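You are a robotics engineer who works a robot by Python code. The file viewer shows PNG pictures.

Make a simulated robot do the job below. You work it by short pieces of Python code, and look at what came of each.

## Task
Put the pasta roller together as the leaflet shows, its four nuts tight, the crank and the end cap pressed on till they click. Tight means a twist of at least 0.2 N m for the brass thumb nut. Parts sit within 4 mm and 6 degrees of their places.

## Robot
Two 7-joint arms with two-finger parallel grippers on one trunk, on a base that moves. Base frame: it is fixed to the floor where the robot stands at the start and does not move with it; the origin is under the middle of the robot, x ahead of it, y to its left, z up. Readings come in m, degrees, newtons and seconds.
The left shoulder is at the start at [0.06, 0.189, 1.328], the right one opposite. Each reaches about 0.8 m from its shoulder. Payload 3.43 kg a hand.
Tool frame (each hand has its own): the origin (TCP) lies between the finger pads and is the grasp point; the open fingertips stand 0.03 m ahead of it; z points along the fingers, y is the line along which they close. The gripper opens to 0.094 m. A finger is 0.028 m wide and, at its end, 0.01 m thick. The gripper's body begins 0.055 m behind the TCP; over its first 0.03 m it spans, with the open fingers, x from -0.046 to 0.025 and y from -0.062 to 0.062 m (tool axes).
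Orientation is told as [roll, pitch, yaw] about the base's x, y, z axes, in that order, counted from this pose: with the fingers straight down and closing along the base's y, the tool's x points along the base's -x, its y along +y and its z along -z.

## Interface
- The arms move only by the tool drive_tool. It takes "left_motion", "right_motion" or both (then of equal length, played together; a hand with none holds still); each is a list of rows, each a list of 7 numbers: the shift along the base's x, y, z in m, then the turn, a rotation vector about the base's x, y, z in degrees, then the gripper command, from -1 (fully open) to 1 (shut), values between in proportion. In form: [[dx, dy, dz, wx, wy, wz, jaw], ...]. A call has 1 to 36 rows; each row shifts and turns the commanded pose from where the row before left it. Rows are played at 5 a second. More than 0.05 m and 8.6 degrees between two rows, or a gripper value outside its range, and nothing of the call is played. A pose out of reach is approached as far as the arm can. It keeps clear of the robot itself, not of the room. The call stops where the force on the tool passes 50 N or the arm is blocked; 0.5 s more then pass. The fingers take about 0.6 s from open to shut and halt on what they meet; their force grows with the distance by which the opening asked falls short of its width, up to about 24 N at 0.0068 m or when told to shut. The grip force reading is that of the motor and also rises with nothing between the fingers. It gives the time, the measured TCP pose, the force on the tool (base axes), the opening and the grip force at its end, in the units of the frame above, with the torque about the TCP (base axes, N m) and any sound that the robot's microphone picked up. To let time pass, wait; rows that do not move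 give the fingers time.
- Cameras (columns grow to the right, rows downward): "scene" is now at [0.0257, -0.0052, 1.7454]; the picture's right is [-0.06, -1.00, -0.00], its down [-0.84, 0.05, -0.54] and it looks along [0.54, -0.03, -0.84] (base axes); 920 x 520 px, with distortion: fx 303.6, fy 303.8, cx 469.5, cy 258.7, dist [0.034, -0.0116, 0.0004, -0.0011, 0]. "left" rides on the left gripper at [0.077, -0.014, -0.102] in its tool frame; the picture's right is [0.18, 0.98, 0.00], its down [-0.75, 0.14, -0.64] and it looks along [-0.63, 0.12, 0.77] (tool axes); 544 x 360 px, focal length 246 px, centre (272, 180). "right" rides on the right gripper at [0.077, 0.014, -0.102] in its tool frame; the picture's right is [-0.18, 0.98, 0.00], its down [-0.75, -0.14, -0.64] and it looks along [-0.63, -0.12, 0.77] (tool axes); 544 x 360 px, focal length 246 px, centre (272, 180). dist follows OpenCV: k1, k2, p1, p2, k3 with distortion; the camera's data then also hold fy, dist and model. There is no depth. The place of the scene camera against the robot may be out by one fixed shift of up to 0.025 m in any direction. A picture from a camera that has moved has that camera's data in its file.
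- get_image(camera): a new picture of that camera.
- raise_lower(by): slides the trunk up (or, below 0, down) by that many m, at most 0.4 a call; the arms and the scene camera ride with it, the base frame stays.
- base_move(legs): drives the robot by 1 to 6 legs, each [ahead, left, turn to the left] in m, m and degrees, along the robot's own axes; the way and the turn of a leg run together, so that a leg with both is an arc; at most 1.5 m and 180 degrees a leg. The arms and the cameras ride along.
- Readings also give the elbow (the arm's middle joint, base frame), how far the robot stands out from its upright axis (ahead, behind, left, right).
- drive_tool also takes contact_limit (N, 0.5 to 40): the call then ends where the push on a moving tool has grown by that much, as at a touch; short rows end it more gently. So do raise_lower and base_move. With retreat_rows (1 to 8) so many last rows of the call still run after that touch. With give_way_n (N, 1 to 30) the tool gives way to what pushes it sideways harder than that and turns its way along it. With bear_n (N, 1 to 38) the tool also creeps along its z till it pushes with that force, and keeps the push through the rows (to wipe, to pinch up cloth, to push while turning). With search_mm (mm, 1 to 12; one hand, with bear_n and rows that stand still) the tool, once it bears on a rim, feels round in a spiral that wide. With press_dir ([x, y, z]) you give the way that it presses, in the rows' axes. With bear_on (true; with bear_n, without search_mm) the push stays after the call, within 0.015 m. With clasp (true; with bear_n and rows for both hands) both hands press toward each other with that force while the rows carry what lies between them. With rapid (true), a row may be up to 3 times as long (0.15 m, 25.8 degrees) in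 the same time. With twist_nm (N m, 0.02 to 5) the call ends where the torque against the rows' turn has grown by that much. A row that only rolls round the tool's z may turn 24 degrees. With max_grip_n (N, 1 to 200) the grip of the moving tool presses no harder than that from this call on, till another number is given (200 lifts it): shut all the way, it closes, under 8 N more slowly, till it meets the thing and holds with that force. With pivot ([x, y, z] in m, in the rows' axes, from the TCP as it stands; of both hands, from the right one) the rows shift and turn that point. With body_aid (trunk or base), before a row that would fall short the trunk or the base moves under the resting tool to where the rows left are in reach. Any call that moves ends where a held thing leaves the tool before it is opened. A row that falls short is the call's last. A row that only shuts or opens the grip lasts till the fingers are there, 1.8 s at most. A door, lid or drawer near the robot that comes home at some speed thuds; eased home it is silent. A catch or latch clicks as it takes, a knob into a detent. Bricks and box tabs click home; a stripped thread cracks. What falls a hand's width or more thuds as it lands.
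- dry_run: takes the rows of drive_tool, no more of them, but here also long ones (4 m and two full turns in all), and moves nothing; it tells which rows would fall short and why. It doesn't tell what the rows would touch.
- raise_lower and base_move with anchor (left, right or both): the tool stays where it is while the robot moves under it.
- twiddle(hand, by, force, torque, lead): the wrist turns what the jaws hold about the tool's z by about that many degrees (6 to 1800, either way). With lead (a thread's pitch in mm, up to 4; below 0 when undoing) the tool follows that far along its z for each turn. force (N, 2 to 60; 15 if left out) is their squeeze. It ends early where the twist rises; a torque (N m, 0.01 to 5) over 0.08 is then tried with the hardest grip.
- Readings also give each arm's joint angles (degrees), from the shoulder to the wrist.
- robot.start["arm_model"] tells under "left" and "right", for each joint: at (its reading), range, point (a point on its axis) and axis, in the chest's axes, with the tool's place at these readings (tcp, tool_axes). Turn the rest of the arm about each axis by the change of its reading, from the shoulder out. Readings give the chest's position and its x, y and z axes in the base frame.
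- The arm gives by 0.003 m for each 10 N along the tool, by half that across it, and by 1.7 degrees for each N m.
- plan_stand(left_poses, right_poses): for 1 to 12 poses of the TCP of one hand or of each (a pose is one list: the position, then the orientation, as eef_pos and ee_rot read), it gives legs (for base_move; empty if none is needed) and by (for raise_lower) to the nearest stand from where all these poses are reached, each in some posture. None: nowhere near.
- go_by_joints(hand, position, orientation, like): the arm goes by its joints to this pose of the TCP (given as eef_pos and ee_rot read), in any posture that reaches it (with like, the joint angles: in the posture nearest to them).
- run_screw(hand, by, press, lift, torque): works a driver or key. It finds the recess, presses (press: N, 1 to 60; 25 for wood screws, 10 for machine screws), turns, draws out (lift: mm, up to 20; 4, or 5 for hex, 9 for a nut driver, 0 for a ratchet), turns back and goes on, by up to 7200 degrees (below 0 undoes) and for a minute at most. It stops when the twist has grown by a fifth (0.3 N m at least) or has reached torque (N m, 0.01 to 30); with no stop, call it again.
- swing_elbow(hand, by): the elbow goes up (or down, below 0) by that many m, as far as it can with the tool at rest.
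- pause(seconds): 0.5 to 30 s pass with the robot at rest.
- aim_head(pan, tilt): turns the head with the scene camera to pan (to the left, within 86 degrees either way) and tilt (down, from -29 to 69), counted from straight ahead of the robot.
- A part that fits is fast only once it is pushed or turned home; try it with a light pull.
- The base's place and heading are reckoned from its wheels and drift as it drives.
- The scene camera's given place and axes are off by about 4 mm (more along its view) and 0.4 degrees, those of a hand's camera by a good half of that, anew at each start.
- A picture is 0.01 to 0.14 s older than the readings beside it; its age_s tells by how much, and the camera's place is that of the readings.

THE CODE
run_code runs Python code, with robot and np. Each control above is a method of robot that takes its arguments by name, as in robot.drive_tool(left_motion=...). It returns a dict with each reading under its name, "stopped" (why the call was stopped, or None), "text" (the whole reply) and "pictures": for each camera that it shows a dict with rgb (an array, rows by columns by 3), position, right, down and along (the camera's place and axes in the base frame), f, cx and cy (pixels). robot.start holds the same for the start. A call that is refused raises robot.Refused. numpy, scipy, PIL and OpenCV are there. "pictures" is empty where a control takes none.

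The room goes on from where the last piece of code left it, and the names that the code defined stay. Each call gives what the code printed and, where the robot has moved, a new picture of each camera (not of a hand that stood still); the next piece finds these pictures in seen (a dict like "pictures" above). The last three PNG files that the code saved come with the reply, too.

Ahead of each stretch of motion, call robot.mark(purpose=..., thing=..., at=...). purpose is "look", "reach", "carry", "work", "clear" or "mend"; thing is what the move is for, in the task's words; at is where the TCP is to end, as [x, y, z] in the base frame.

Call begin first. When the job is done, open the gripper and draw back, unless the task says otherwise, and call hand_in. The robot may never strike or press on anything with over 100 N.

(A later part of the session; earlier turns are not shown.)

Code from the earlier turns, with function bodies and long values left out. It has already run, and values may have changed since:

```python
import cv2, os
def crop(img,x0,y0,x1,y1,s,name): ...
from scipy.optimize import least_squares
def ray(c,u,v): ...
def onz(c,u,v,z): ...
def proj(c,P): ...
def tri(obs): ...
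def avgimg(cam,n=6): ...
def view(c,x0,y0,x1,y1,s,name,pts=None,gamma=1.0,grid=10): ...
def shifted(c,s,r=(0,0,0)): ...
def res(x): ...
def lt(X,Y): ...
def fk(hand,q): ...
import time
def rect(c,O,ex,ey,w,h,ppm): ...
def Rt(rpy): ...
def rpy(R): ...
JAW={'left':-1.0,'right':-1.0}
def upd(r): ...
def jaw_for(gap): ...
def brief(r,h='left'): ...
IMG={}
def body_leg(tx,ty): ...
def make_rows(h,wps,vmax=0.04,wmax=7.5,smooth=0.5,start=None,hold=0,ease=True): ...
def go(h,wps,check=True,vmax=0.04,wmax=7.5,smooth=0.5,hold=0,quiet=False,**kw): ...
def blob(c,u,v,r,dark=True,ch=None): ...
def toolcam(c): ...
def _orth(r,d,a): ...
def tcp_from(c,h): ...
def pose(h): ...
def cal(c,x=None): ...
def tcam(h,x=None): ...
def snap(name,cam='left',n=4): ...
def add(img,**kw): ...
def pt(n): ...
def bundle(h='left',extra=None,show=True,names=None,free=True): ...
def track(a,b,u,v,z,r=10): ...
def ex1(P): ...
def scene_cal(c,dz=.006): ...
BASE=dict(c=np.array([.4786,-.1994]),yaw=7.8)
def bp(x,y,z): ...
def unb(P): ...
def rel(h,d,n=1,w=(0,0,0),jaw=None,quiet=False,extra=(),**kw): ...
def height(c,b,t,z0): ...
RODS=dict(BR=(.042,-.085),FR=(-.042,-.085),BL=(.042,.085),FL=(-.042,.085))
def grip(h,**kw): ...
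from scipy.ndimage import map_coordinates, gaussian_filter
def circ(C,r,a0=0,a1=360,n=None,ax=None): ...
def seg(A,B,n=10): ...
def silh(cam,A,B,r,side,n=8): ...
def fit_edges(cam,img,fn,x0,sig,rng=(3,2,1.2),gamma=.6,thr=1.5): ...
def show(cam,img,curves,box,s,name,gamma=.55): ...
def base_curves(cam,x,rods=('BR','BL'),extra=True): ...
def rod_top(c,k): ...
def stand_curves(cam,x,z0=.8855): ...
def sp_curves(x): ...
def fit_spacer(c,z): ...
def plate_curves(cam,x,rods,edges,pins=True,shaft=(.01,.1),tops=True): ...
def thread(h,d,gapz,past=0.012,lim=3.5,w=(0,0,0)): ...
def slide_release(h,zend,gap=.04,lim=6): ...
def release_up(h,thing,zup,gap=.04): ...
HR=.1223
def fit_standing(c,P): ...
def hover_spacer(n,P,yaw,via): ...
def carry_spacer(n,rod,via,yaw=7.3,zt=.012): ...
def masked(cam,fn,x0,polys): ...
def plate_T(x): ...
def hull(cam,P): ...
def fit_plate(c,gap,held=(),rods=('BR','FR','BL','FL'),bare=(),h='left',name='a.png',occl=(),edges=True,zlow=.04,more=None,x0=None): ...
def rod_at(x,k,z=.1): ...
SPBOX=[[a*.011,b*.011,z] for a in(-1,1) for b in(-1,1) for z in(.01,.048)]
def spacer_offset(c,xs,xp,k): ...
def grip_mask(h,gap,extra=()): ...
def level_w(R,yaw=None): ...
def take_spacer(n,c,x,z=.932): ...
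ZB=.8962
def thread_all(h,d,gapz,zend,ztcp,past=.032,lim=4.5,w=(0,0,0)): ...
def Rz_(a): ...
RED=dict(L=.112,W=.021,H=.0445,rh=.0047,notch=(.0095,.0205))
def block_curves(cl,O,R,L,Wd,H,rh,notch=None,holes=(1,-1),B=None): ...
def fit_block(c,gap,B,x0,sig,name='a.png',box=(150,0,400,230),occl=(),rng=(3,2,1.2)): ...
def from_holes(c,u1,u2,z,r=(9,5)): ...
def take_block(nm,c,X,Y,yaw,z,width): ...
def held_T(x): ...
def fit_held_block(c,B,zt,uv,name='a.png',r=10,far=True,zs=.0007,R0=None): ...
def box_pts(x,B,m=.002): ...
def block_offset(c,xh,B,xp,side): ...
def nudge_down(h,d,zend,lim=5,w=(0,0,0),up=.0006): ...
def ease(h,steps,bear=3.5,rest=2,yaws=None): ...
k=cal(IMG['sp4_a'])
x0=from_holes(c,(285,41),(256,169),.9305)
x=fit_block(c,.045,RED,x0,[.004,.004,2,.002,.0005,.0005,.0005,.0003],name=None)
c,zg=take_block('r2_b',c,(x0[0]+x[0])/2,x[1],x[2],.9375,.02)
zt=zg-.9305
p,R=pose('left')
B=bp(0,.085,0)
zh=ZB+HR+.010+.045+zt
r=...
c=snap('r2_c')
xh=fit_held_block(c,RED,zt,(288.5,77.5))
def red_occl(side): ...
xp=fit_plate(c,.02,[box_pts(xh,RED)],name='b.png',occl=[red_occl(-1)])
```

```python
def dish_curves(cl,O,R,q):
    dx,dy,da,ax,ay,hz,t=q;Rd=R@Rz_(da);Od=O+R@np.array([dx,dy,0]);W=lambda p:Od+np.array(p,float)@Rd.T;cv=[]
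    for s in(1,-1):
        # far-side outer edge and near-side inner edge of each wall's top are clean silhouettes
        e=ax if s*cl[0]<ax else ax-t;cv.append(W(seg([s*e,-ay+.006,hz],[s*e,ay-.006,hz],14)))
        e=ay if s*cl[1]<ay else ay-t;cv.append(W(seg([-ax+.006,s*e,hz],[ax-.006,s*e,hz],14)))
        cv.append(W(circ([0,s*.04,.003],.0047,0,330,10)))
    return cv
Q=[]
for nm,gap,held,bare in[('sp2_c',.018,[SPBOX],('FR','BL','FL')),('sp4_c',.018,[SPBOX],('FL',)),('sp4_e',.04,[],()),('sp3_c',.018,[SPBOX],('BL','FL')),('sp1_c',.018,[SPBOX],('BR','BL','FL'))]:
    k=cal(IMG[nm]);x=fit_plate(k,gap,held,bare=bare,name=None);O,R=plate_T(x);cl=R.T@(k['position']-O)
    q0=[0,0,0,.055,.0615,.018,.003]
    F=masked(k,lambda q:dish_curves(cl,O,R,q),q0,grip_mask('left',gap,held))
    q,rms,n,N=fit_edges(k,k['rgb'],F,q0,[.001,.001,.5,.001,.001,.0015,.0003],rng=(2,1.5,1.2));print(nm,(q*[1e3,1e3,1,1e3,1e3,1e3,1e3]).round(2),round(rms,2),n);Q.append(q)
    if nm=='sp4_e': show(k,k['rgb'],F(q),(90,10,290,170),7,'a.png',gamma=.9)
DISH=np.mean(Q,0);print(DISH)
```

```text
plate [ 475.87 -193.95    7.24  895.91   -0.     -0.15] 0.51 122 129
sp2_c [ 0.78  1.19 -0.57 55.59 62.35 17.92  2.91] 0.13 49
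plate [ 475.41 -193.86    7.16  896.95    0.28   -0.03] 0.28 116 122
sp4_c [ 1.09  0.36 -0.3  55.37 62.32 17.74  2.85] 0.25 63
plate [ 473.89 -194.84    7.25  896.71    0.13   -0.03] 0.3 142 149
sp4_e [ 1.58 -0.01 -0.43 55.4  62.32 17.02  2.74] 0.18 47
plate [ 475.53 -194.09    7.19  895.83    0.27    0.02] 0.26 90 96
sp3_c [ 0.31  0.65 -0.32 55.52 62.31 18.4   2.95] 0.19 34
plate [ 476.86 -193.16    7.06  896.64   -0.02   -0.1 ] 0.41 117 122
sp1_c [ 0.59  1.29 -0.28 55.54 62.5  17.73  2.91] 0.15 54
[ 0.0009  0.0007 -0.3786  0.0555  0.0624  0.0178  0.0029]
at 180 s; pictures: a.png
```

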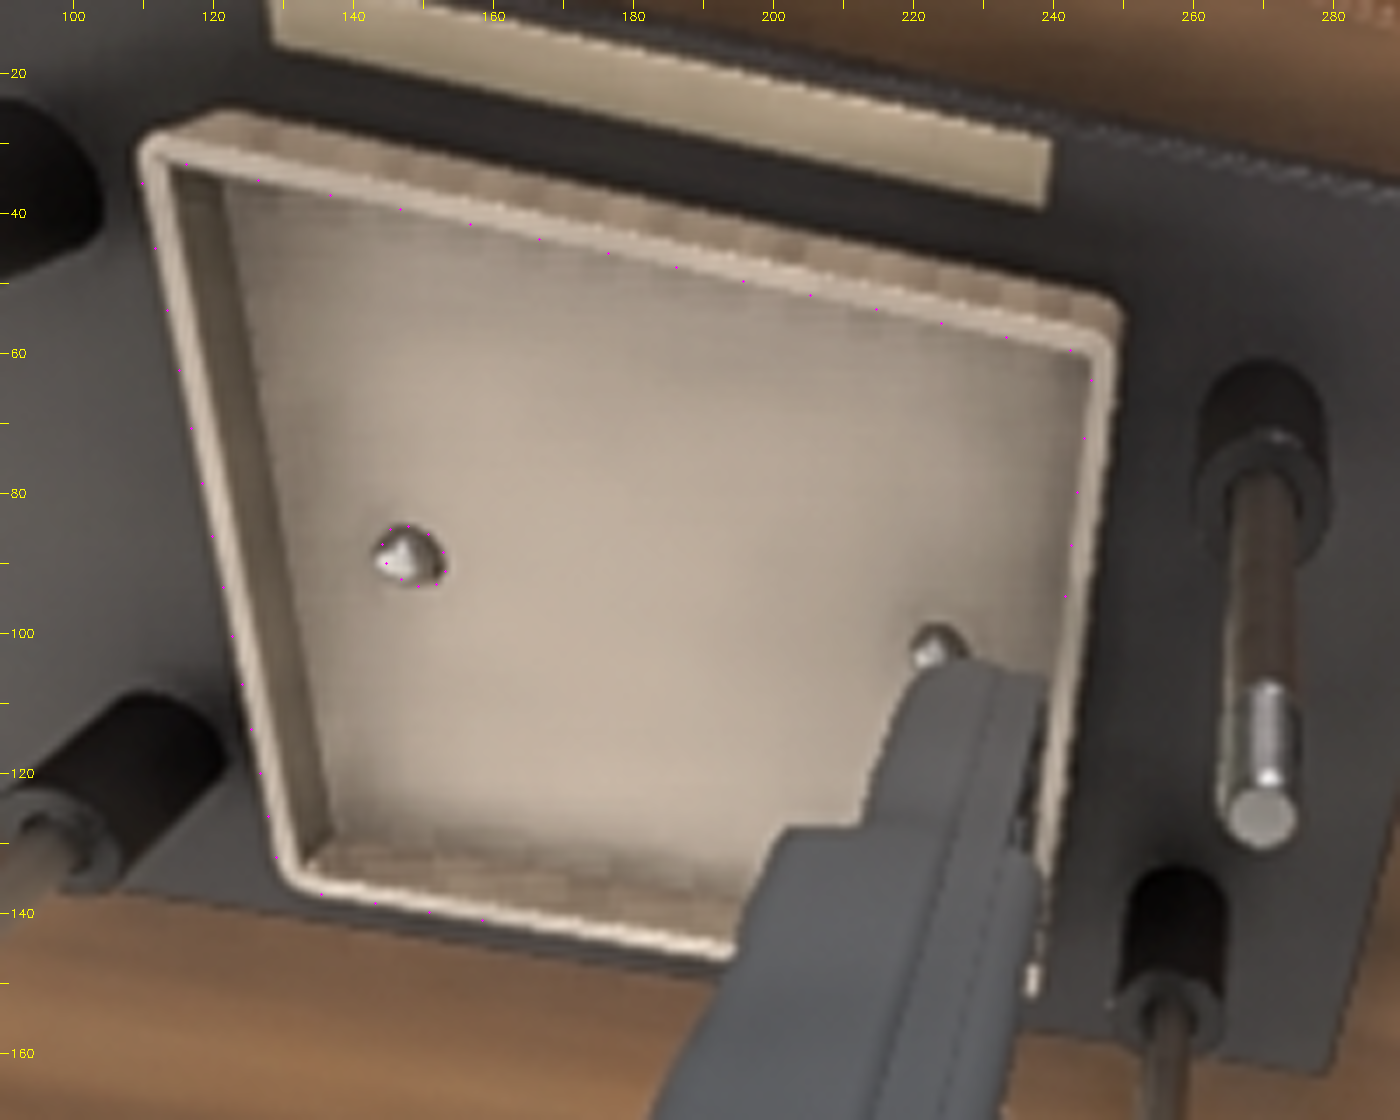

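```python
def edge_meas(cam,img,cvs,R_,gamma=.6,thr=1.5):
    I=gaussian_filter((img.astype(float)/255)**gamma*255,(.5,.5,0));Q=[];N=[];W=[]
    from scipy.ndimage import spline_filter
    I=[spline_filter(I[...,k],order=3) for k in range(3)]
    for cv in cvs:
        uv=np.atleast_2d(proj(cam,cv));t=np.gradient(uv,axis=0);t/=np.linalg.norm(t,axis=1)[:,None]+1e-12;nn=np.stack([-t[:,1],t[:,0]],1)
        s=np.arange(-R_-.5,R_+.51,.1);G=uv[:,None]+s[None,:,None]*nn[:,None]
        pr=sum(np.stack([map_coordinates(I[k],[G[...,1]+o*t[:,None,1],G[...,0]+o*t[:,None,0]],order=3,mode='nearest',prefilter=False) for k in range(3)],-1) for o in(-.7,0,.7))/3
        g=np.linalg.norm(pr[:,10:]-pr[:,:-10],axis=2);ss=s[5:-5];k=(g*np.exp(-.5*(ss/(R_*1.3))**2)).argmax(1);gm=g[np.arange(len(k)),k]
        ok=(k>0)&(k<len(ss)-1)&(gm>thr)&(uv[:,0]>1)&(uv[:,1]>1)&(uv[:,0]<img.shape[1]-2)&(uv[:,1]<img.shape[0]-2)
        Q.append(uv+ss[k][:,None]*nn);N.append(nn);W.append(ok*np.clip(gm/8,.3,1))
    return np.vstack(Q),np.vstack(N),np.concatenate(W)
def fit_edges(cam,img,fn,x0,sig,rng=(3,2,1.2),gamma=.6,thr=1.5):
    x=np.array(x0,float);x0=x.copy();sig=np.array(sig,float)
    for R_ in rng:
        Q,N,W=edge_meas(cam,img,fn(x),R_,gamma,thr)
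        def f(z): return np.r_[((proj(cam,np.vstack(fn(z)))-Q)*N).sum(1)*W/.3,(z-x0)/sig]
        s_=least_squares(f,x,x_scale=sig,loss='soft_l1');x=s_.x
    res=s_.fun[:len(W)][W>0]*.3/W[W>0]
    return x,float(np.sqrt(np.mean(res**2))),int((W>0).sum()),len(W)
GEO=dict(rx=.042,ry=.085,HR=.1223,rt=.0032,rs=.0039,rth=.0039,px=.075,py=.12,ddx=DISH[0],ddy=DISH[1],dda=DISH[2],ax=.0555,ay=.0624,hz=.0178,t=.003)
GSIG=dict(rx=.0003,ry=.00002,HR=.002,rt=.0003,rs=.0003,rth=.0003,px=.001,py=.001,ddx=.001,ddy=.001,dda=.5,ax=.001,ay=.001,hz=.001,t=.0003)
SG=dict(BR=(1,-1),FR=(-1,-1),BL=(1,1),FL=(-1,1))
def scene_model(c,gap,held=(),bare=(),occl=(),zlow=None,h='left',x0=None,dish=True,edges=True,rods=('BR','FR','BL','FL'),front_occl=()):
    x0=np.array([*BASE['c'],BASE['yaw'],ZB,0,0]) if x0 is None else np.array(x0,float)
    O,R=plate_T(x0);cl=R.T@(c['position']-O);zlow=zlow or {}
    def fr(x,g=GEO):
        O,R=plate_T(x);W=lambda p:O+np.array(p)@R.T;cv=[]
        for k in rods:
            X,Y=SG[k][0]*g['rx'],SG[k][1]*g['ry'];v=np.array(c['position'])-W([X,Y,0]);az=np.degrees(np.arctan2(v[1],v[0]));zl=zlow.get(k,.04)
            cv+=[circ(W([X,Y,g['HR']]),g['rt'],az+110,az+250,7)]+[silh(c,W([X,Y,max(.1035,zl+.003)]),W([X,Y,.119]),g['rth'],s,5) for s in(1,-1)]
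            z0=.008 if k in bare else zl+.008
            if z0<.092: cv+=[silh(c,W([X,Y,z0]),W([X,Y,.098]),g['rs'],s,8 if z0<.07 else 4) for s in(1,-1)]
            if k in bare: cv+=[circ(W([X,Y,0]),g['rs'],az-60,az+60,5)]
        return cv
    def fe(x,g=GEO):
        O,R=plate_T(x);W=lambda p:O+np.array(p)@R.T;cv=[]
        for s in(-1,1):
            if edges and s*cl[0]<.065: cv.append(W(seg([s*g['px'],-.117,0],[s*g['px'],.117,0],36)))
            if edges and s*cl[1]<.11: cv.append(W(seg([-.072,s*g['py'],0],[.072,s*g['py'],0],30)))
        return cv
    def fd(x,g=GEO):
        O,R=plate_T(x)
        return [cv for i,cv in enumerate(dish_curves(cl,O,R,[g[k] for k in('ddx','ddy','dda','ax','ay','hz','t')])) if i%3!=2] if dish else []
    polys=grip_mask(h,gap,held)+[hull(c,P) for P in front_occl];oc=[hull(c,P) for P in occl]
    dm=hull(c,[bp(a*.058,b*.065,z) for a in(-1,1) for b in(-1,1) for z in(ZB,ZB+.02)])
    vis=[k for k in RODS if (bp(*RODS[k],ZB+HR)-c['position'])@c['along']>.02]
    rp=[hull(c,[bp(RODS[k][0]+a*.006,RODS[k][1]+b*.006,z) for a in(-1,1) for b in(-1,1) for z in(ZB,ZB+HR+.002)]) for k in vis]
    rp+=[hull(c,[bp(RODS[k][0]+a*.011,RODS[k][1]+b*.011,z) for a in(-1,1) for b in(-1,1) for z in(ZB,ZB+.036)]) for k in vis if k not in bare]
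    def keep(cvs,pl):
        out=[]
        for cv in cvs:
            uv=np.atleast_2d(proj(c,cv));k=(uv[:,0]>2)&(uv[:,0]<541)&(uv[:,1]>2)&(uv[:,1]<357)&((cv-c['position'])@c['along']>.02)
            for p in pl: k&=np.array([cv2.pointPolygonTest(p,(float(a),float(b)),False)<0 for a,b in uv])
            out.append(k)
        return out
    K=keep(fr(x0),polys)+keep(fe(x0),polys+oc+[dm]+rp)+keep(fd(x0),polys+oc+rp)
    return (lambda x,g=GEO:[cv[k] for cv,k in zip(fr(x,g)+fe(x,g)+fd(x,g),K) if k.sum()>=3]),x0
PS=np.array([.003,.003,.7,.0015,.15,.15])
def fit_plate(c,gap,held=(),name='a.png',quiet=False,more=None,**kw):
    F0,x0=scene_model(c,gap,held,**kw)
    F=F0 if more is None else (lambda x:F0(x)+more(x))
    x,rms,n,N=fit_edges(c,c['rgb'],F,x0,PS,rng=(3.5,2.5,1.5,1.2))
    if not quiet: print('plate',(x*[1000,1000,1,1000,1,1]).round(2),round(rms,2),n,N)
    if name: show(c,c['rgb'],F(x),(0,0,544,260),2.8,name,gamma=.7)
    return x
def rod_at(x,k,z=.1):
    O,R=plate_T(x);return O+R@np.array([SG[k][0]*GEO['rx'],SG[k][1]*GEO['ry'],z])
rb=box_pts(xh,RED)
SET=[('sp1_c',.017,[SPBOX],dict(bare=('BR','FR','BL','FL'))),('sp1_d',.017,[SPBOX],dict(bare=('BR','FR','BL','FL'))),('sp1_e',.04,[],dict(bare=('FR','BL','FL'))),('sp2_c',.018,[SPBOX],dict(bare=('FR','BL','FL'))),('sp2_d',.018,[SPBOX],dict(bare=('FR','BL','FL'))),('sp2_e',.04,[],dict(bare=('BL','FL'))),
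('sp3_c',.018,[SPBOX],dict(bare=('BL','FL'))),('sp3_e',.04,[],dict(bare=('FL',))),('sp4_c',.017,[SPBOX],dict(bare=('FL',))),('sp4_d',.017,[SPBOX],dict(bare=('FL',))),('sp4_e',.04,[],{}),('r1_c',.02,[rb],{}),('r1_h',.045,[],dict(occl=[red_occl(-1)],zlow=dict(FR=.079,BR=.079)))]
JM=[]
for nm,gap,held,kw in SET:
    k=cal(IMG[nm]);x=fit_plate(k,gap,held,name=None,quiet=True,**kw);F,_=scene_model(k,gap,held,x0=x,**kw);JM.append([k,F,x])
gk=list(GEO);g0=np.array([GEO[k] for k in gk]);gs=np.array([GSIG[k] for k in gk])
z=np.r_[g0,np.concatenate([m[2] for m in JM])];xprior=np.array([*BASE['c'],BASE['yaw'],ZB,0,0])
t=time.time()
for it in range(2):
    g=dict(zip(gk,z[:len(gk)]));M=[edge_meas(m[0],m[0]['rgb'],m[1](z[len(gk)+6*i:][:6],g),1.3) for i,m in enumerate(JM)]
    def fi(i,gv,x):
        Q,N,W=M[i];return np.r_[((proj(JM[i][0],np.vstack(JM[i][1](x,dict(zip(gk,gv)))))-Q)*N).sum(1)*W/.3,(x-xprior)/PS]
    for gn in range(3):
        A=[];b=[];n=len(gk)
        for i in range(len(JM)):
            x=z[n+6*i:][:6];r0=fi(i,z[:n],x);J=np.zeros((len(r0),len(z)))
            for j in range(n): e=np.zeros(n);e[j]=gs[j]*.01;J[:,j]=(fi(i,z[:n]+e,x)-r0)/e[j]
            for j in range(6): e=np.zeros(6);e[j]=PS[j]*.01;J[:,n+6*i+j]=(fi(i,z[:n],x+e)-r0)/e[j]
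            w=(1+r0**2)**-.25;A.append(J*w[:,None]);b.append(-r0*w)
        J=np.zeros((n,len(z)));J[:,:n]=np.diag(1/gs);A.append(J);b.append(-(z[:n]-g0)/gs)
        sc_=np.r_[gs,np.tile(PS,len(JM))];z=z+np.linalg.lstsq(np.vstack(A)*sc_,np.concatenate(b),rcond=None)[0]*sc_
print(time.time()-t,{k:round(v*(1 if k=='dda' else 1000),2) for k,v in zip(gk,z[:n])})
for i,s_ in enumerate(SET): print(s_[0],(z[n+6*i:][:6]*[1000,1000,1,1000,1,1]).round(2),np.sqrt(np.mean(fi(i,z[:n],z[n+6*i:][:6])**2)).round(2)*.3)
```

```text
4.6015589237213135 {'rx': np.float64(41.98), 'ry': np.float64(85.0), 'HR': np.float64(122.27), 'rt': np.float64(2.88), 'rs': np.float64(3.88), 'rth': np.float64(3.43), 'px': np.float64(74.46), 'py': np.float64(119.59), 'ddx': np.float64(0.31), 'ddy': np.float64(0.82), 'dda': np.float64(-0.39), 'ax': np.float64(55.32), 'ay': np.float64(62.38), 'hz': np.float64(18.21), 't': np.float64(3.28)}
sp1_c [ 476.9  -193.44    6.98  897.66   -0.19   -0.18] 0.279
sp1_d [ 475.09 -193.6     7.26  897.41   -0.15   -0.02] 0.3
sp1_e [ 475.89 -194.55    7.05  896.77   -0.22   -0.18] 0.303
sp2_c [ 475.64 -194.15    7.05  896.51   -0.16   -0.23] 0.351
sp2_d [ 476.94 -194.55    6.96  896.78   -0.22   -0.28] 0.345
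sp2_e [ 476.33 -194.57    7.17  896.84    0.02   -0.16] 0.393
sp3_c [ 475.66 -193.94    7.25  896.38    0.45   -0.17] 0.282
sp3_e [ 475.55 -194.83    7.08  896.      0.14   -0.11] 0.237
sp4_c [ 475.48 -193.76    7.21  897.64    0.39   -0.14] 0.285
sp4_d [ 473.81 -194.66    7.14  896.13    0.25   -0.15] 0.183
sp4_e [ 473.97 -194.7     7.25  897.32    0.24   -0.11] 0.264
r1_c [ 475.64 -194.7     7.19  897.39   -0.11   -0.19] 0.273
r1_h [ 477.12 -194.11    7.3   896.34   -0.     -0.18] 0.345
at 180 s; pictures: none, as the robot has not moved
```

```python
gk2=gk+['df','k1','dcx','dcy'];g02=np.r_[g0,0,0,0,0];gs2=np.r_[gs,2,.01,1,1];n=len(gk2)
z=np.r_[z[:len(gk)],0,0,0,0,z[len(gk):]]
def camI(k,gv):
    q=dict(k);q['f']=k['f']+gv[-4];q['dist']=[gv[-3],0,0,0,0];q['cx']=k['cx']+gv[-2];q['cy']=k['cy']+gv[-1];return q
for it in range(2):
    g=dict(zip(gk2,z[:n]));M=[edge_meas(camI(m[0],z[:n]),m[0]['rgb'],m[1](z[n+6*i:][:6],g),1.3) for i,m in enumerate(JM)]
    def fi(i,gv,x):
        Q,N,W=M[i];return np.r_[((proj(camI(JM[i][0],gv),np.vstack(JM[i][1](x,dict(zip(gk2,gv)))))-Q)*N).sum(1)*W/.3,(x-xprior)/PS]
    for gn in range(3):
        A=[];b=[]
        for i in range(len(JM)):
            x=z[n+6*i:][:6];r0=fi(i,z[:n],x);J=np.zeros((len(r0),len(z)))
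            for j in range(n): e=np.zeros(n);e[j]=gs2[j]*.01;J[:,j]=(fi(i,z[:n]+e,x)-r0)/e[j]
            for j in range(6): e=np.zeros(6);e[j]=PS[j]*.01;J[:,n+6*i+j]=(fi(i,z[:n],x+e)-r0)/e[j]
            w=(1+r0**2)**-.25;A.append(J*w[:,None]);b.append(-r0*w)
        J=np.zeros((n,len(z)));J[:,:n]=np.diag(1/gs2);A.append(J);b.append(-(z[:n]-g02)/gs2)
        sc_=np.r_[gs2,np.tile(PS,len(JM))];AA=np.vstack(A)*sc_;z=z+np.linalg.lstsq(AA,np.concatenate(b),rcond=None)[0]*sc_
sd=np.sqrt(np.diag(np.linalg.inv(AA.T@AA)))*sc_
print({k:(round(v*(1 if k in('dda','df','dcx','dcy') else 1000),2),round(s*(1 if k in('dda','df','dcx','dcy') else 1000),2)) for k,v,s in zip(gk2,map(float,z[:n]),map(float,sd))})
for i,s_ in enumerate(SET): print(s_[0],(z[n+6*i:][:6]*[1000,1000,1,1000,1,1]).round(2),np.sqrt(np.mean(fi(i,z[:n],z[n+6*i:][:6])**2)).round(2)*.3)
```

```text
{'rx': (41.99, 0.03), 'ry': (85.0, 0.02), 'HR': (122.42, 0.14), 'rt': (2.91, 0.07), 'rs': (3.89, 0.01), 'rth': (3.06, 0.02), 'px': (74.38, 0.08), 'py': (119.51, 0.06), 'ddx': (0.36, 0.05), 'ddy': (0.84, 0.03), 'dda': (-0.37, 0.03), 'ax': (55.37, 0.1), 'ay': (62.52, 0.13), 'hz': (17.89, 0.22), 't': (3.45, 0.15), 'df': (0.35, 0.26), 'k1': (-1.44, 0.64), 'dcx': (0.33, 0.17), 'dcy': (1.01, 0.28)}
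sp1_c [ 476.3  -194.1     7.04  897.08   -0.15   -0.09] 0.267
sp1_d [ 474.47 -194.12    7.24  896.95   -0.24    0.01] 0.282
sp1_e [ 475.27 -195.1     7.03  896.26   -0.32   -0.1 ] 0.3
sp2_c [ 474.93 -194.83    7.    895.64   -0.18   -0.1 ] 0.354
sp2_d [ 476.38 -194.99    6.98  895.89   -0.28   -0.01] 0.3
sp2_e [ 475.64 -195.18    7.1   896.16   -0.12   -0.06] 0.315
sp3_c [ 475.04 -194.39    7.16  895.94    0.19   -0.04] 0.216
sp3_e [ 474.96 -195.37    7.11  895.61    0.18   -0.01] 0.186
sp4_c [ 474.88 -194.36    7.11  896.76    0.25    0.08] 0.288
sp4_d [ 473.23 -195.16    7.1   895.51    0.17   -0.01] 0.23399999999999999
sp4_e [ 473.38 -195.25    7.21  896.57    0.15    0.02] 0.327
r1_c [ 474.92 -195.36    7.15  896.77   -0.15   -0.1 ] 0.279
r1_h [ 476.43 -194.66    7.24  895.76   -0.13   -0.02] 0.375
at 180 s; pictures: none, as the robot has not moved
```

```python
GEO.update(rx=.042,ry=.085,HR=.1223,rt=.003,rs=.0039,px=.07445,py=.11955,ddx=.00033,ddy=.00083,dda=-.38,ax=.05535,ay=.06245,hz=.018,t=.00335)
import inspect
_sm=scene_model
def scene_model(c,gap,held=(),**kw):
    F,x0=_sm(c,gap,held,**kw);cv0=F(x0);O,R=plate_T(x0)
    def is_thread(cv):
        z=(cv-O)@R[:,2];return z.min()>.102 and z.max()<.1205
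    keep=[not is_thread(cv) for cv in cv0]
    return (lambda x,g=GEO:[cv for cv,k in zip(F(x,g),keep) if k]),x0
BASE['c']=np.array([.4758,-.1943]);BASE['yaw']=7.15;ZB=.8966
c=cal(IMG['r2_c']);KW=dict(occl=[red_occl(-1)],zlow=dict(FR=.079,BR=.079))
xp=fit_plate(c,.02,[box_pts(xh,RED)],name='b.png',**KW)
d,dy,gz=block_offset(c,xh,RED,xp,'L')
for nm,k,kw in[('sp2_d','FR',dict(bare=('FR','BL','FL'))),('sp3_d','BL',dict(bare=('BL','FL'))),('sp4_d','FL',dict(bare=('FL',))),('sp4_d3','FL',dict(bare=('FL',))),('sp4_d4','FL',dict(bare=('FL',)))]:
    q=cal(IMG[nm]);spacer_offset(q,fit_spacer(cal(IMG[nm[:4]+'c']),{'2':.0124,'3':.0117,'4':.0109}[nm[2]]),fit_plate(q,.018,[SPBOX],name=None,quiet=True,**kw),k)
```

```text
plate [ 473.81 -192.54    6.79  900.06   -0.93   -0.71] 0.27 66 69
offsets [-4.1842  3.7828] [-4.1551  3.5045] dyaw -0.19 gaps [0.0093 0.0084] lean [ 0.01 -0.06]
spacer [ 0.2993  0.1262 12.3634  9.2684  4.6956  0.2777 -0.1493] 0.26 45 45
shift [ 0.2077 -0.1558] gap -0.033679148167605866
spacer [-1.4289  0.025  11.6546  9.2702  4.6612  0.5157 -0.0969] 0.25 45 45
shift [0.3586 0.3641] gap -0.020447650795966332
spacer [-0.5491  0.0894 10.8945  9.4599  4.6601 -0.0601 -0.1223] 0.27 45 45
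shift [-0.2172 -1.0804] gap -0.020710647798045878
spacer [-0.5491  0.0894 10.8945  9.4599  4.6601 -0.0601 -0.1223] 0.27 45 45
shift [-0.2037  0.5666] gap -0.020325729635100265
spacer [-0.5491  0.0894 10.8945  9.4599  4.6601 -0.0601 -0.1223] 0.27 45 45
shift [-0.7177 -0.0545] gap -0.026931473852316534
at 180 s; pictures: b.png
```

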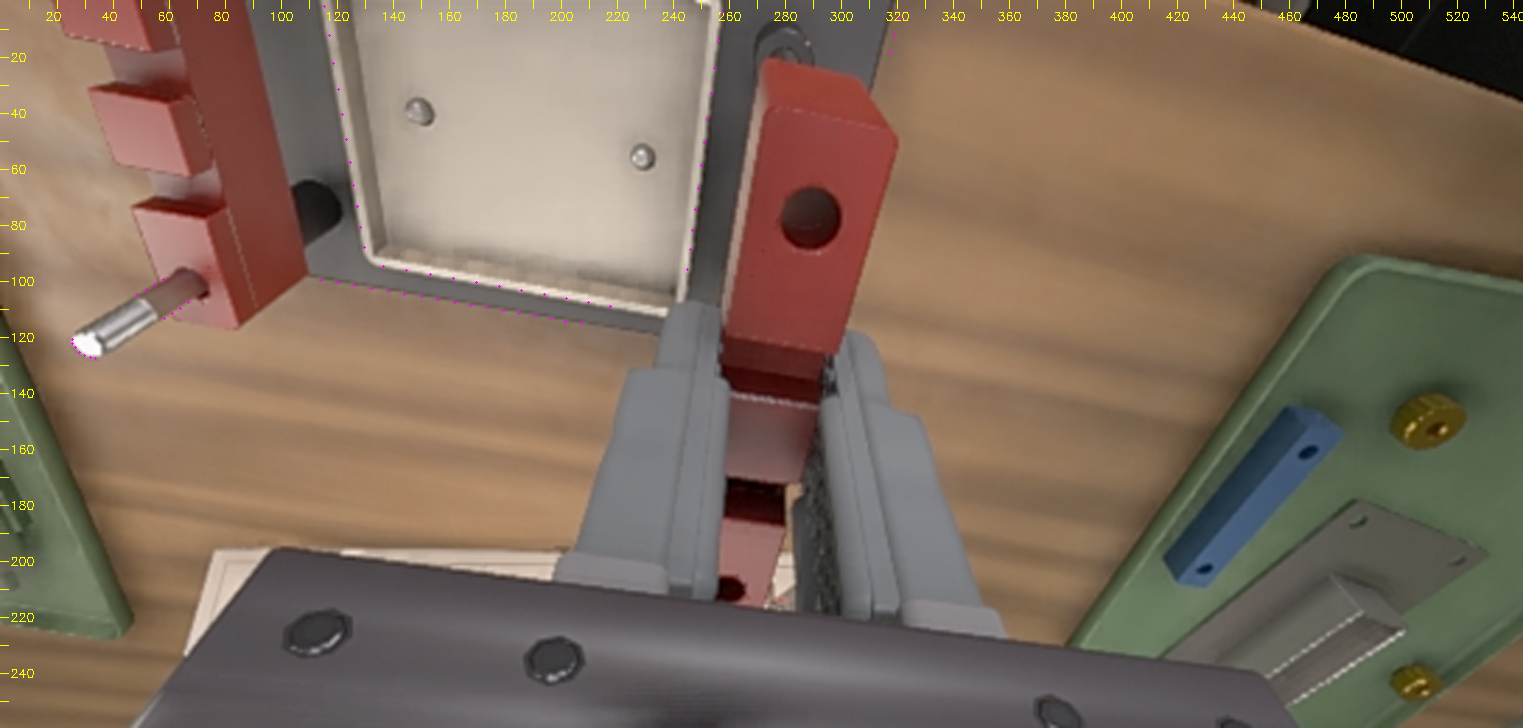

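```python
def fit_edges(cam,img,fn,x0,sig,rng=(3,2,1.2),gamma=.6,thr=1.5,start=None):
    x0=np.array(x0,float);x=x0.copy() if start is None else np.array(start,float);sig=np.array(sig,float)
    for R_ in rng:
        Q,N,W=edge_meas(cam,img,fn(x),R_,gamma,thr)
        f=lambda z:((proj(cam,np.vstack(fn(z)))-Q)*N).sum(1)*W/.35
        for it in range(5):
            r0=f(x);J=np.stack([(f(x+np.eye(len(x))[j]*sig[j]*.01)-r0)/.01 for j in range(len(x))],1)
            w=(1+(r0/(1.5 if R_>2 else 1))**2)**(-.25 if R_>2 else -.5)
            A=np.vstack([J*w[:,None],np.eye(len(x))]);x=x+np.linalg.lstsq(A,np.r_[-r0*w,-(x-x0)/sig],rcond=None)[0]*sig
    res=f(x)[W>0]*.35/W[W>0]
    return x,float(np.sqrt(np.mean(res**2))),int((W>0).sum()),len(W)
def coarse(cam,img,fn,x0,span=.005,step=.0005,idx=(0,1)):
    I=gaussian_filter((img.astype(float)/255)**.6*255,(.6,.6,0));gy,gx=np.gradient(I,axis=(0,1));best=(-1,None)
    cvs=fn(np.array(x0,float));P0=np.vstack(cvs);NN=[]
    for cv in cvs:
        uv=np.atleast_2d(proj(cam,cv));t=np.gradient(uv,axis=0);t/=np.linalg.norm(t,axis=1)[:,None]+1e-12;NN.append(np.stack([-t[:,1],t[:,0]],1))
    NN=np.vstack(NN);D=[]
    for j in idx:
        x=np.array(x0,float);x[j]+=1e-3;D.append((np.vstack(fn(x))-P0)/1e-3)
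    for a in np.arange(-span,span+1e-9,step):
        for b in np.arange(-span,span+1e-9,step):
            uv=proj(cam,P0+a*D[0]+b*D[1]).astype(np.float32)
            g=cv2.remap(gx.astype(np.float32),uv[None,:,0],uv[None,:,1],cv2.INTER_LINEAR)[0]*NN[:,:1]+cv2.remap(gy.astype(np.float32),uv[None,:,0],uv[None,:,1],cv2.INTER_LINEAR)[0]*NN[:,1:]
            s=np.sqrt(np.minimum(np.linalg.norm(g,axis=1),20)).sum()
            if s>best[0]: best=(s,(a,b))
    x=np.array(x0,float);x[idx[0]]+=best[1][0];x[idx[1]]+=best[1][1];return x
def fit_plate(c,gap,held=(),name='a.png',quiet=False,more=None,span=.005,ps=None,**kw):
    F0,x0=scene_model(c,gap,held,**kw)
    xs_=coarse(c,c['rgb'],F0 if more is None else (lambda x:F0(x)+more(x)),x0,span)
    kw2=dict(kw);kw2['x0']=xs_;F0,_=scene_model(c,gap,held,**kw2)
    F=F0 if more is None else (lambda x:F0(x)+more(x))
    x,rms,n,N=fit_edges(c,c['rgb'],F,xs_,PS if ps is None else ps,rng=(1.8,1.4,1.2))
    if not quiet: print('plate',(x*[1000,1000,1,1000,1,1]).round(2),round(rms,2),n,N)
    if name: show(c,c['rgb'],F(x),(0,0,544,260),2.8,name,gamma=.7)
    return x
xp=fit_plate(c,.02,[box_pts(xh,RED)],name='b.png',**KW)
d,dy,gz=block_offset(c,xh,RED,xp,'L')
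```

```text
plate [ 475.85 -194.74    7.22  897.02    0.19   -0.2 ] 0.13 69 69
offsets [-1.8799 -0.7617] [-1.9245 -0.4088] dyaw 0.24 gaps [0.0103 0.01  ] lean [ 0.01 -0.06]
at 180 s; pictures: b.png
```

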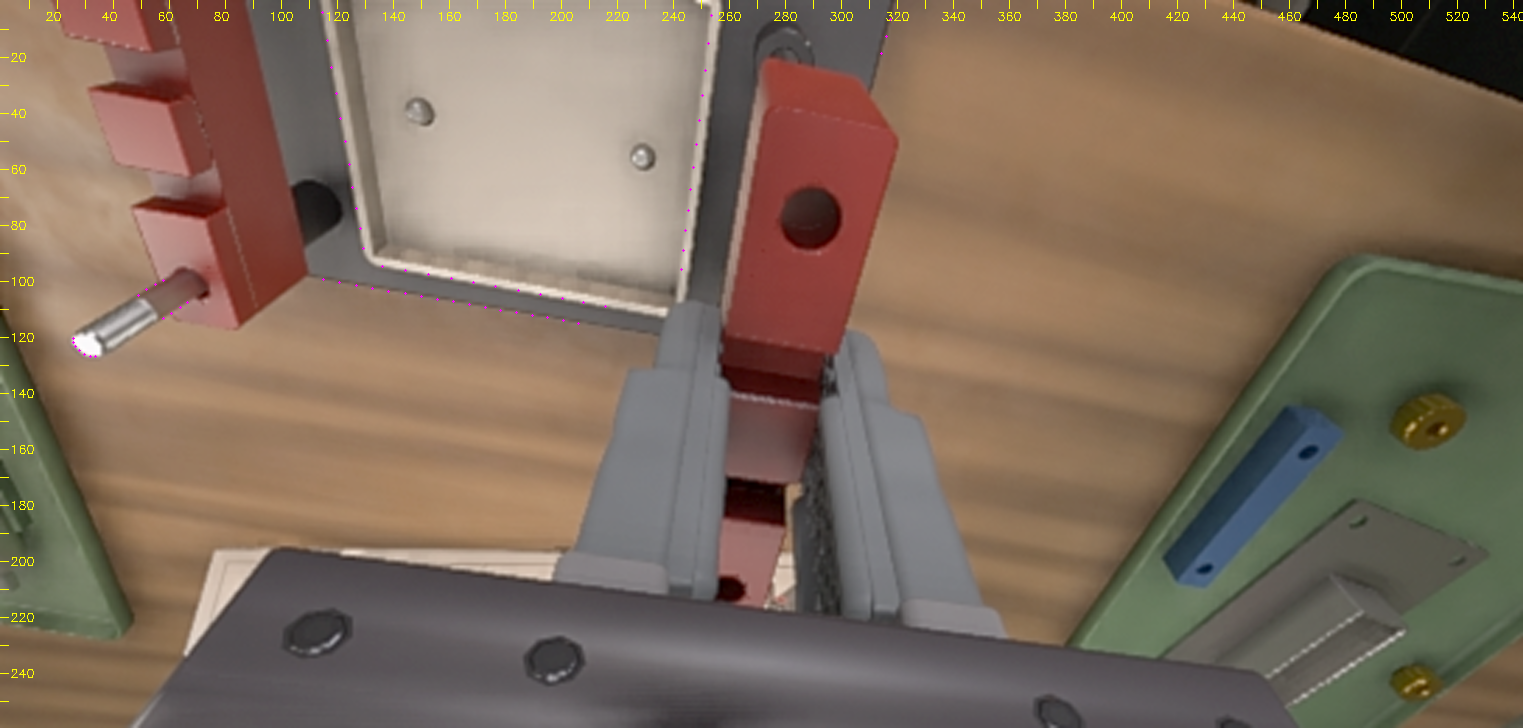

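```python
def approach(h,d,dy,gz,to=.003):
    j=JAW[h];dz=-(gz-to)
    return rel(h,[d[0]*.7,d[1]*.7,dz*.5],1,w=(0,0,dy),extra=[[d[0]*.3,d[1]*.3,dz*.5,0,0,0,j]],quiet=True)
def measure_block(nm,xh,B,side,**kw):
    c=snap(nm);xp=fit_plate(c,.02,[box_pts(xh,B)],name='b.png',**kw);return c,xp,block_offset(c,xh,B,xp,side)
approach('left',d,dy,gz)
c,xp,(d,dy,gz)=measure_block('r2_d',xh,RED,'L',**KW)
if np.linalg.norm(d)<.002:
    r=nudge_down('left',d,.981,lim=6,w=(0,0,dy),up=-.0005)
    c,xp,(d,dy,gz)=measure_block('r2_e',xh,RED,'L',**KW)
```

```text
plate [ 474.83 -194.29    7.05  897.77    0.12   -0.09] 0.11 67 67
offsets [0.6267 0.8475] [0.6134 0.9547] dyaw 0.07 gaps [0.0027 0.0025] lean [ 0.05 -0.03]
stop: stopped in row 9 (left hand): the force on the tool changed by as much as was asked; the commanded pose now lies on the row's line, as far along as the tool got | t 183.5 | pos [0.4634, -0.1111, 1.0536] rot [0.2, 0.2, 7.3] F [0.5, 0.6, -0.9] T [0.02, -0.05, 0.02] gap 0.0197 gf 23.8 q [20.3, 17.3, 49.3, 96.8, 0.4, 16.8, 57.5]
   > left joints allow a turn about the tool's z of: [230.0, -110.0]
   > stopped in row 9 (left hand): the force on the tool changed by as much as was asked; the commanded pose now lies on the row's line, as far along as the tool got
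plate [ 475.68 -193.77    7.17  895.93    0.15   -0.17] 0.13 59 59
offsets [-0.3535  0.176 ] [-0.3756  0.3496] dyaw 0.12 gaps [-0.02   -0.0202] lean [ 0.03 -0.14]
at 183 s; pictures: scene, left, b.png
```

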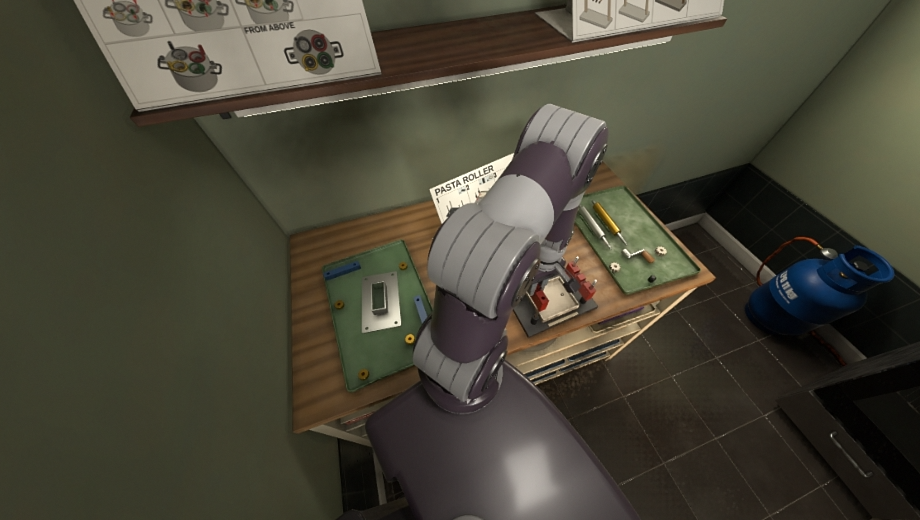

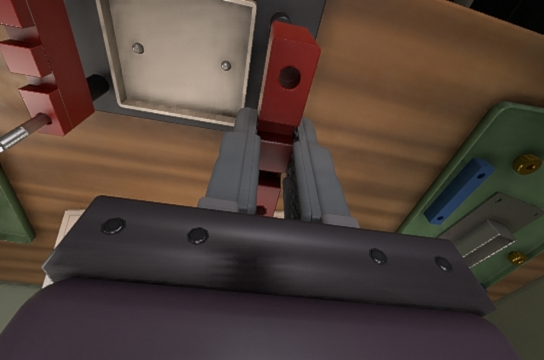

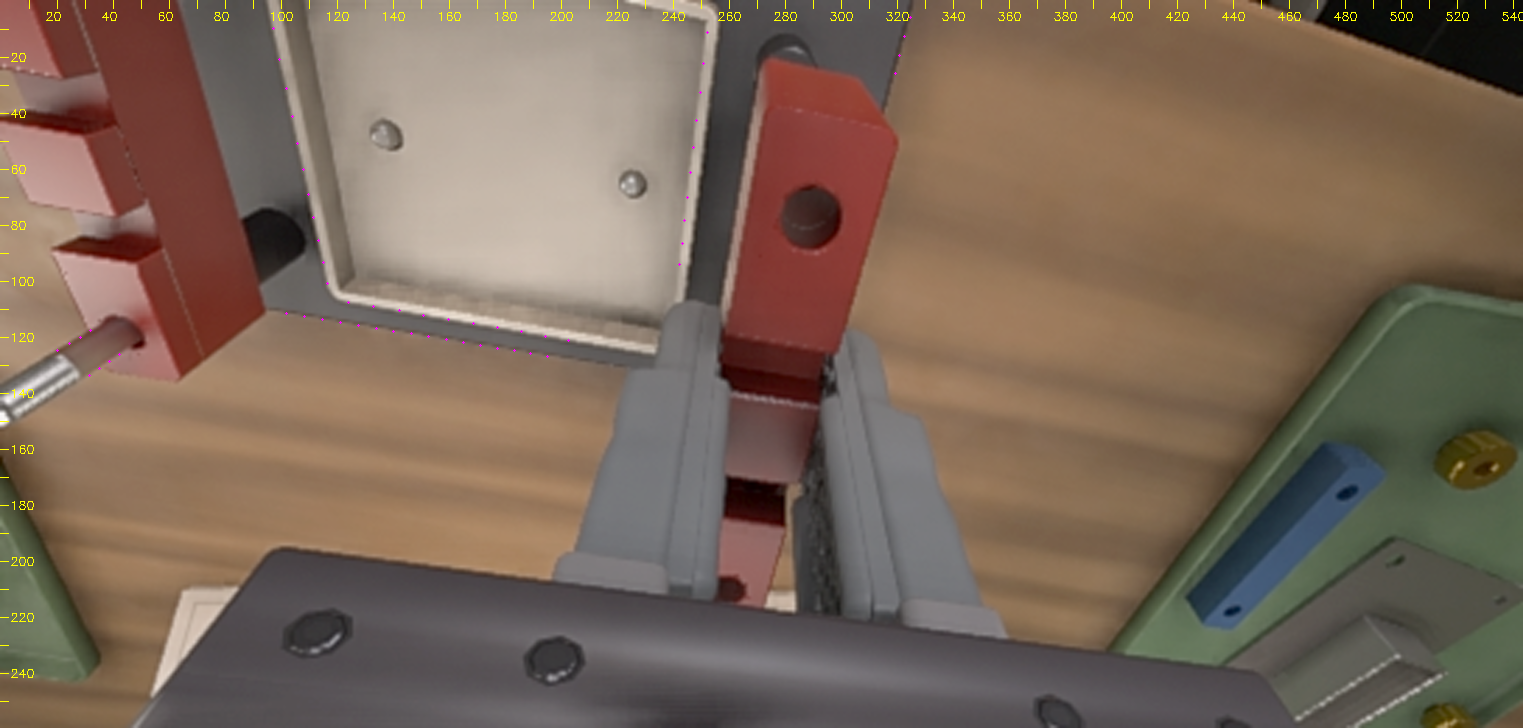

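```python
r=nudge_down('left',[-.0002,.0006],.981,lim=6,w=(0,0,.1))
c,xp,(d,dy,gz)=measure_block('r2_f',xh,RED,'L',**KW)
```

```text
stop: stopped in row 19 (left hand): the force on the tool changed by as much as was asked; the commanded pose now lies on the row's line, as far along as the tool got | t 188.0 | pos [0.4644, -0.1099, 0.9866] rot [0.2, 0.2, 7.7] F [-0.9, 1.0, -1.1] T [-0.01, 0.05, 0.0] gap 0.0197 gf 24.1 q [20.2, 29.0, 52.6, 89.2, 0.7, 9.5, 57.7]
   > left joints allow a turn about the tool's z of: [230.0, -110.0]
   > stopped in row 19 (left hand): the force on the tool changed by as much as was asked; the commanded pose now lies on the row's line, as far along as the tool got
plate [ 475.09 -194.04    7.26  896.86    0.02    0.05] 0.14 47 47
offsets [-0.421   0.2523] [-0.374  -0.1105] dyaw -0.25 gaps [-0.0871 -0.0872] lean [ 0.07 -0.11]
at 188 s; pictures: scene, left, b.png
```

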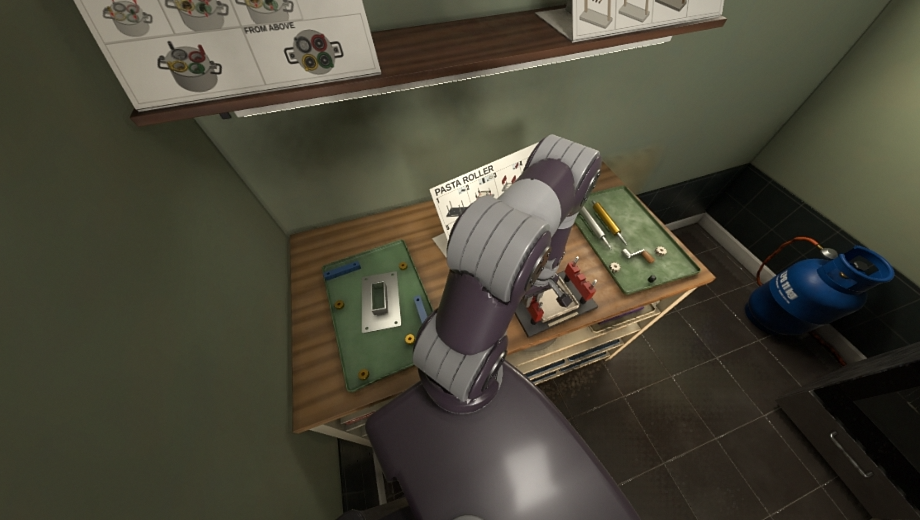

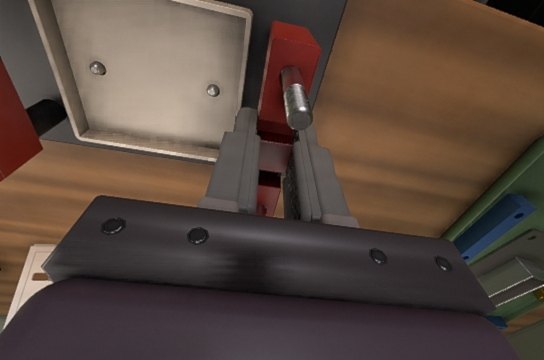

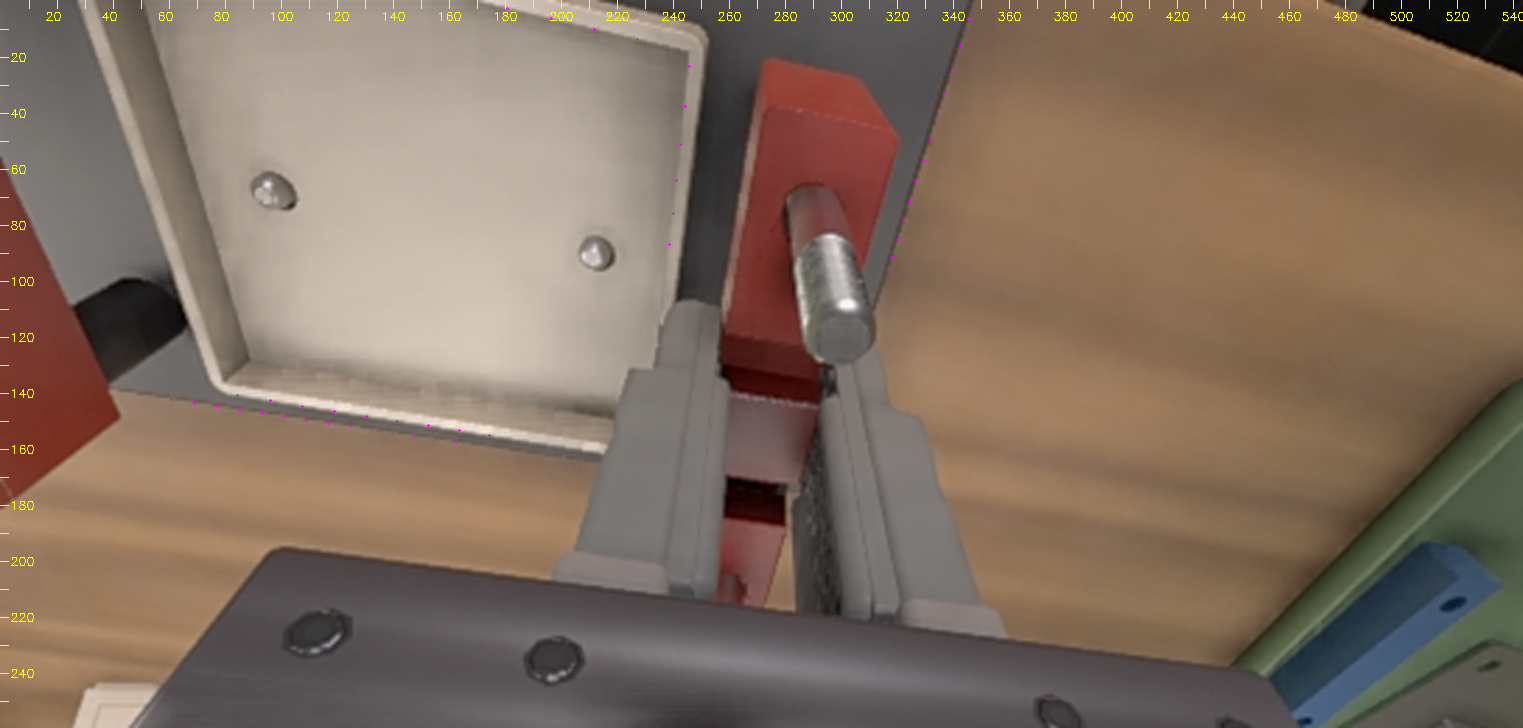

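```python
release_up('left','red bearing block 2',1.075,gap=.05)
c=snap('r2_g');view(c,0,0,544,260,2.8,'b.png',gamma=.6)
robot.mark(purpose='reach',thing='brass roller',at=[0.72,-0.535,0.923])
leg=body_leg(0.087,-0.275);print(leg)
r=upd(robot.base_move(legs=[leg]));brief(r);print(r['robot x, y, heading'],r['stands out'])
c=snap('R2');print(c['tcp'],rpy(c['R']));view(c,0,0,544,280,2.8,'a.png',gamma=.7)
sc=snap('sc_R2','scene',6)
```

```text
stop: None | t 190.1 | pos [0.4631, -0.1096, 1.0734] rot [0.2, 0.1, 7.7] F [-0.5, 0.0, 0.4] T [0.0, 0.0, -0.01] gap 0.05 gf 0.2 q [20.3, 14.1, 47.7, 99.3, 0.1, 19.0, 58.2]
   > left joints allow a turn about the tool's z of: [230.0, -110.0]
[0.3891007355920724, -0.11271995192381937, 0.0]
stop: None | t 192.8 | pos [0.4833, -0.5065, 1.0737] rot [0.2, 0.2, 7.7] F [0.2, -0.9, 0.5] T [0.0, 0.01, -0.03] gap 0.05 gf 0.0 q [20.4, 14.1, 47.7, 99.4, 0.1, 19.1, 58.1]
[0.0867, -0.2681, -71.1] [0.406, 0.261, 0.346, 0.529]
[ 0.4822 -0.506   1.0727] [0.1621 0.0495 7.7648]
at 193 s; pictures: scene, right, left, b.png, a.png
```

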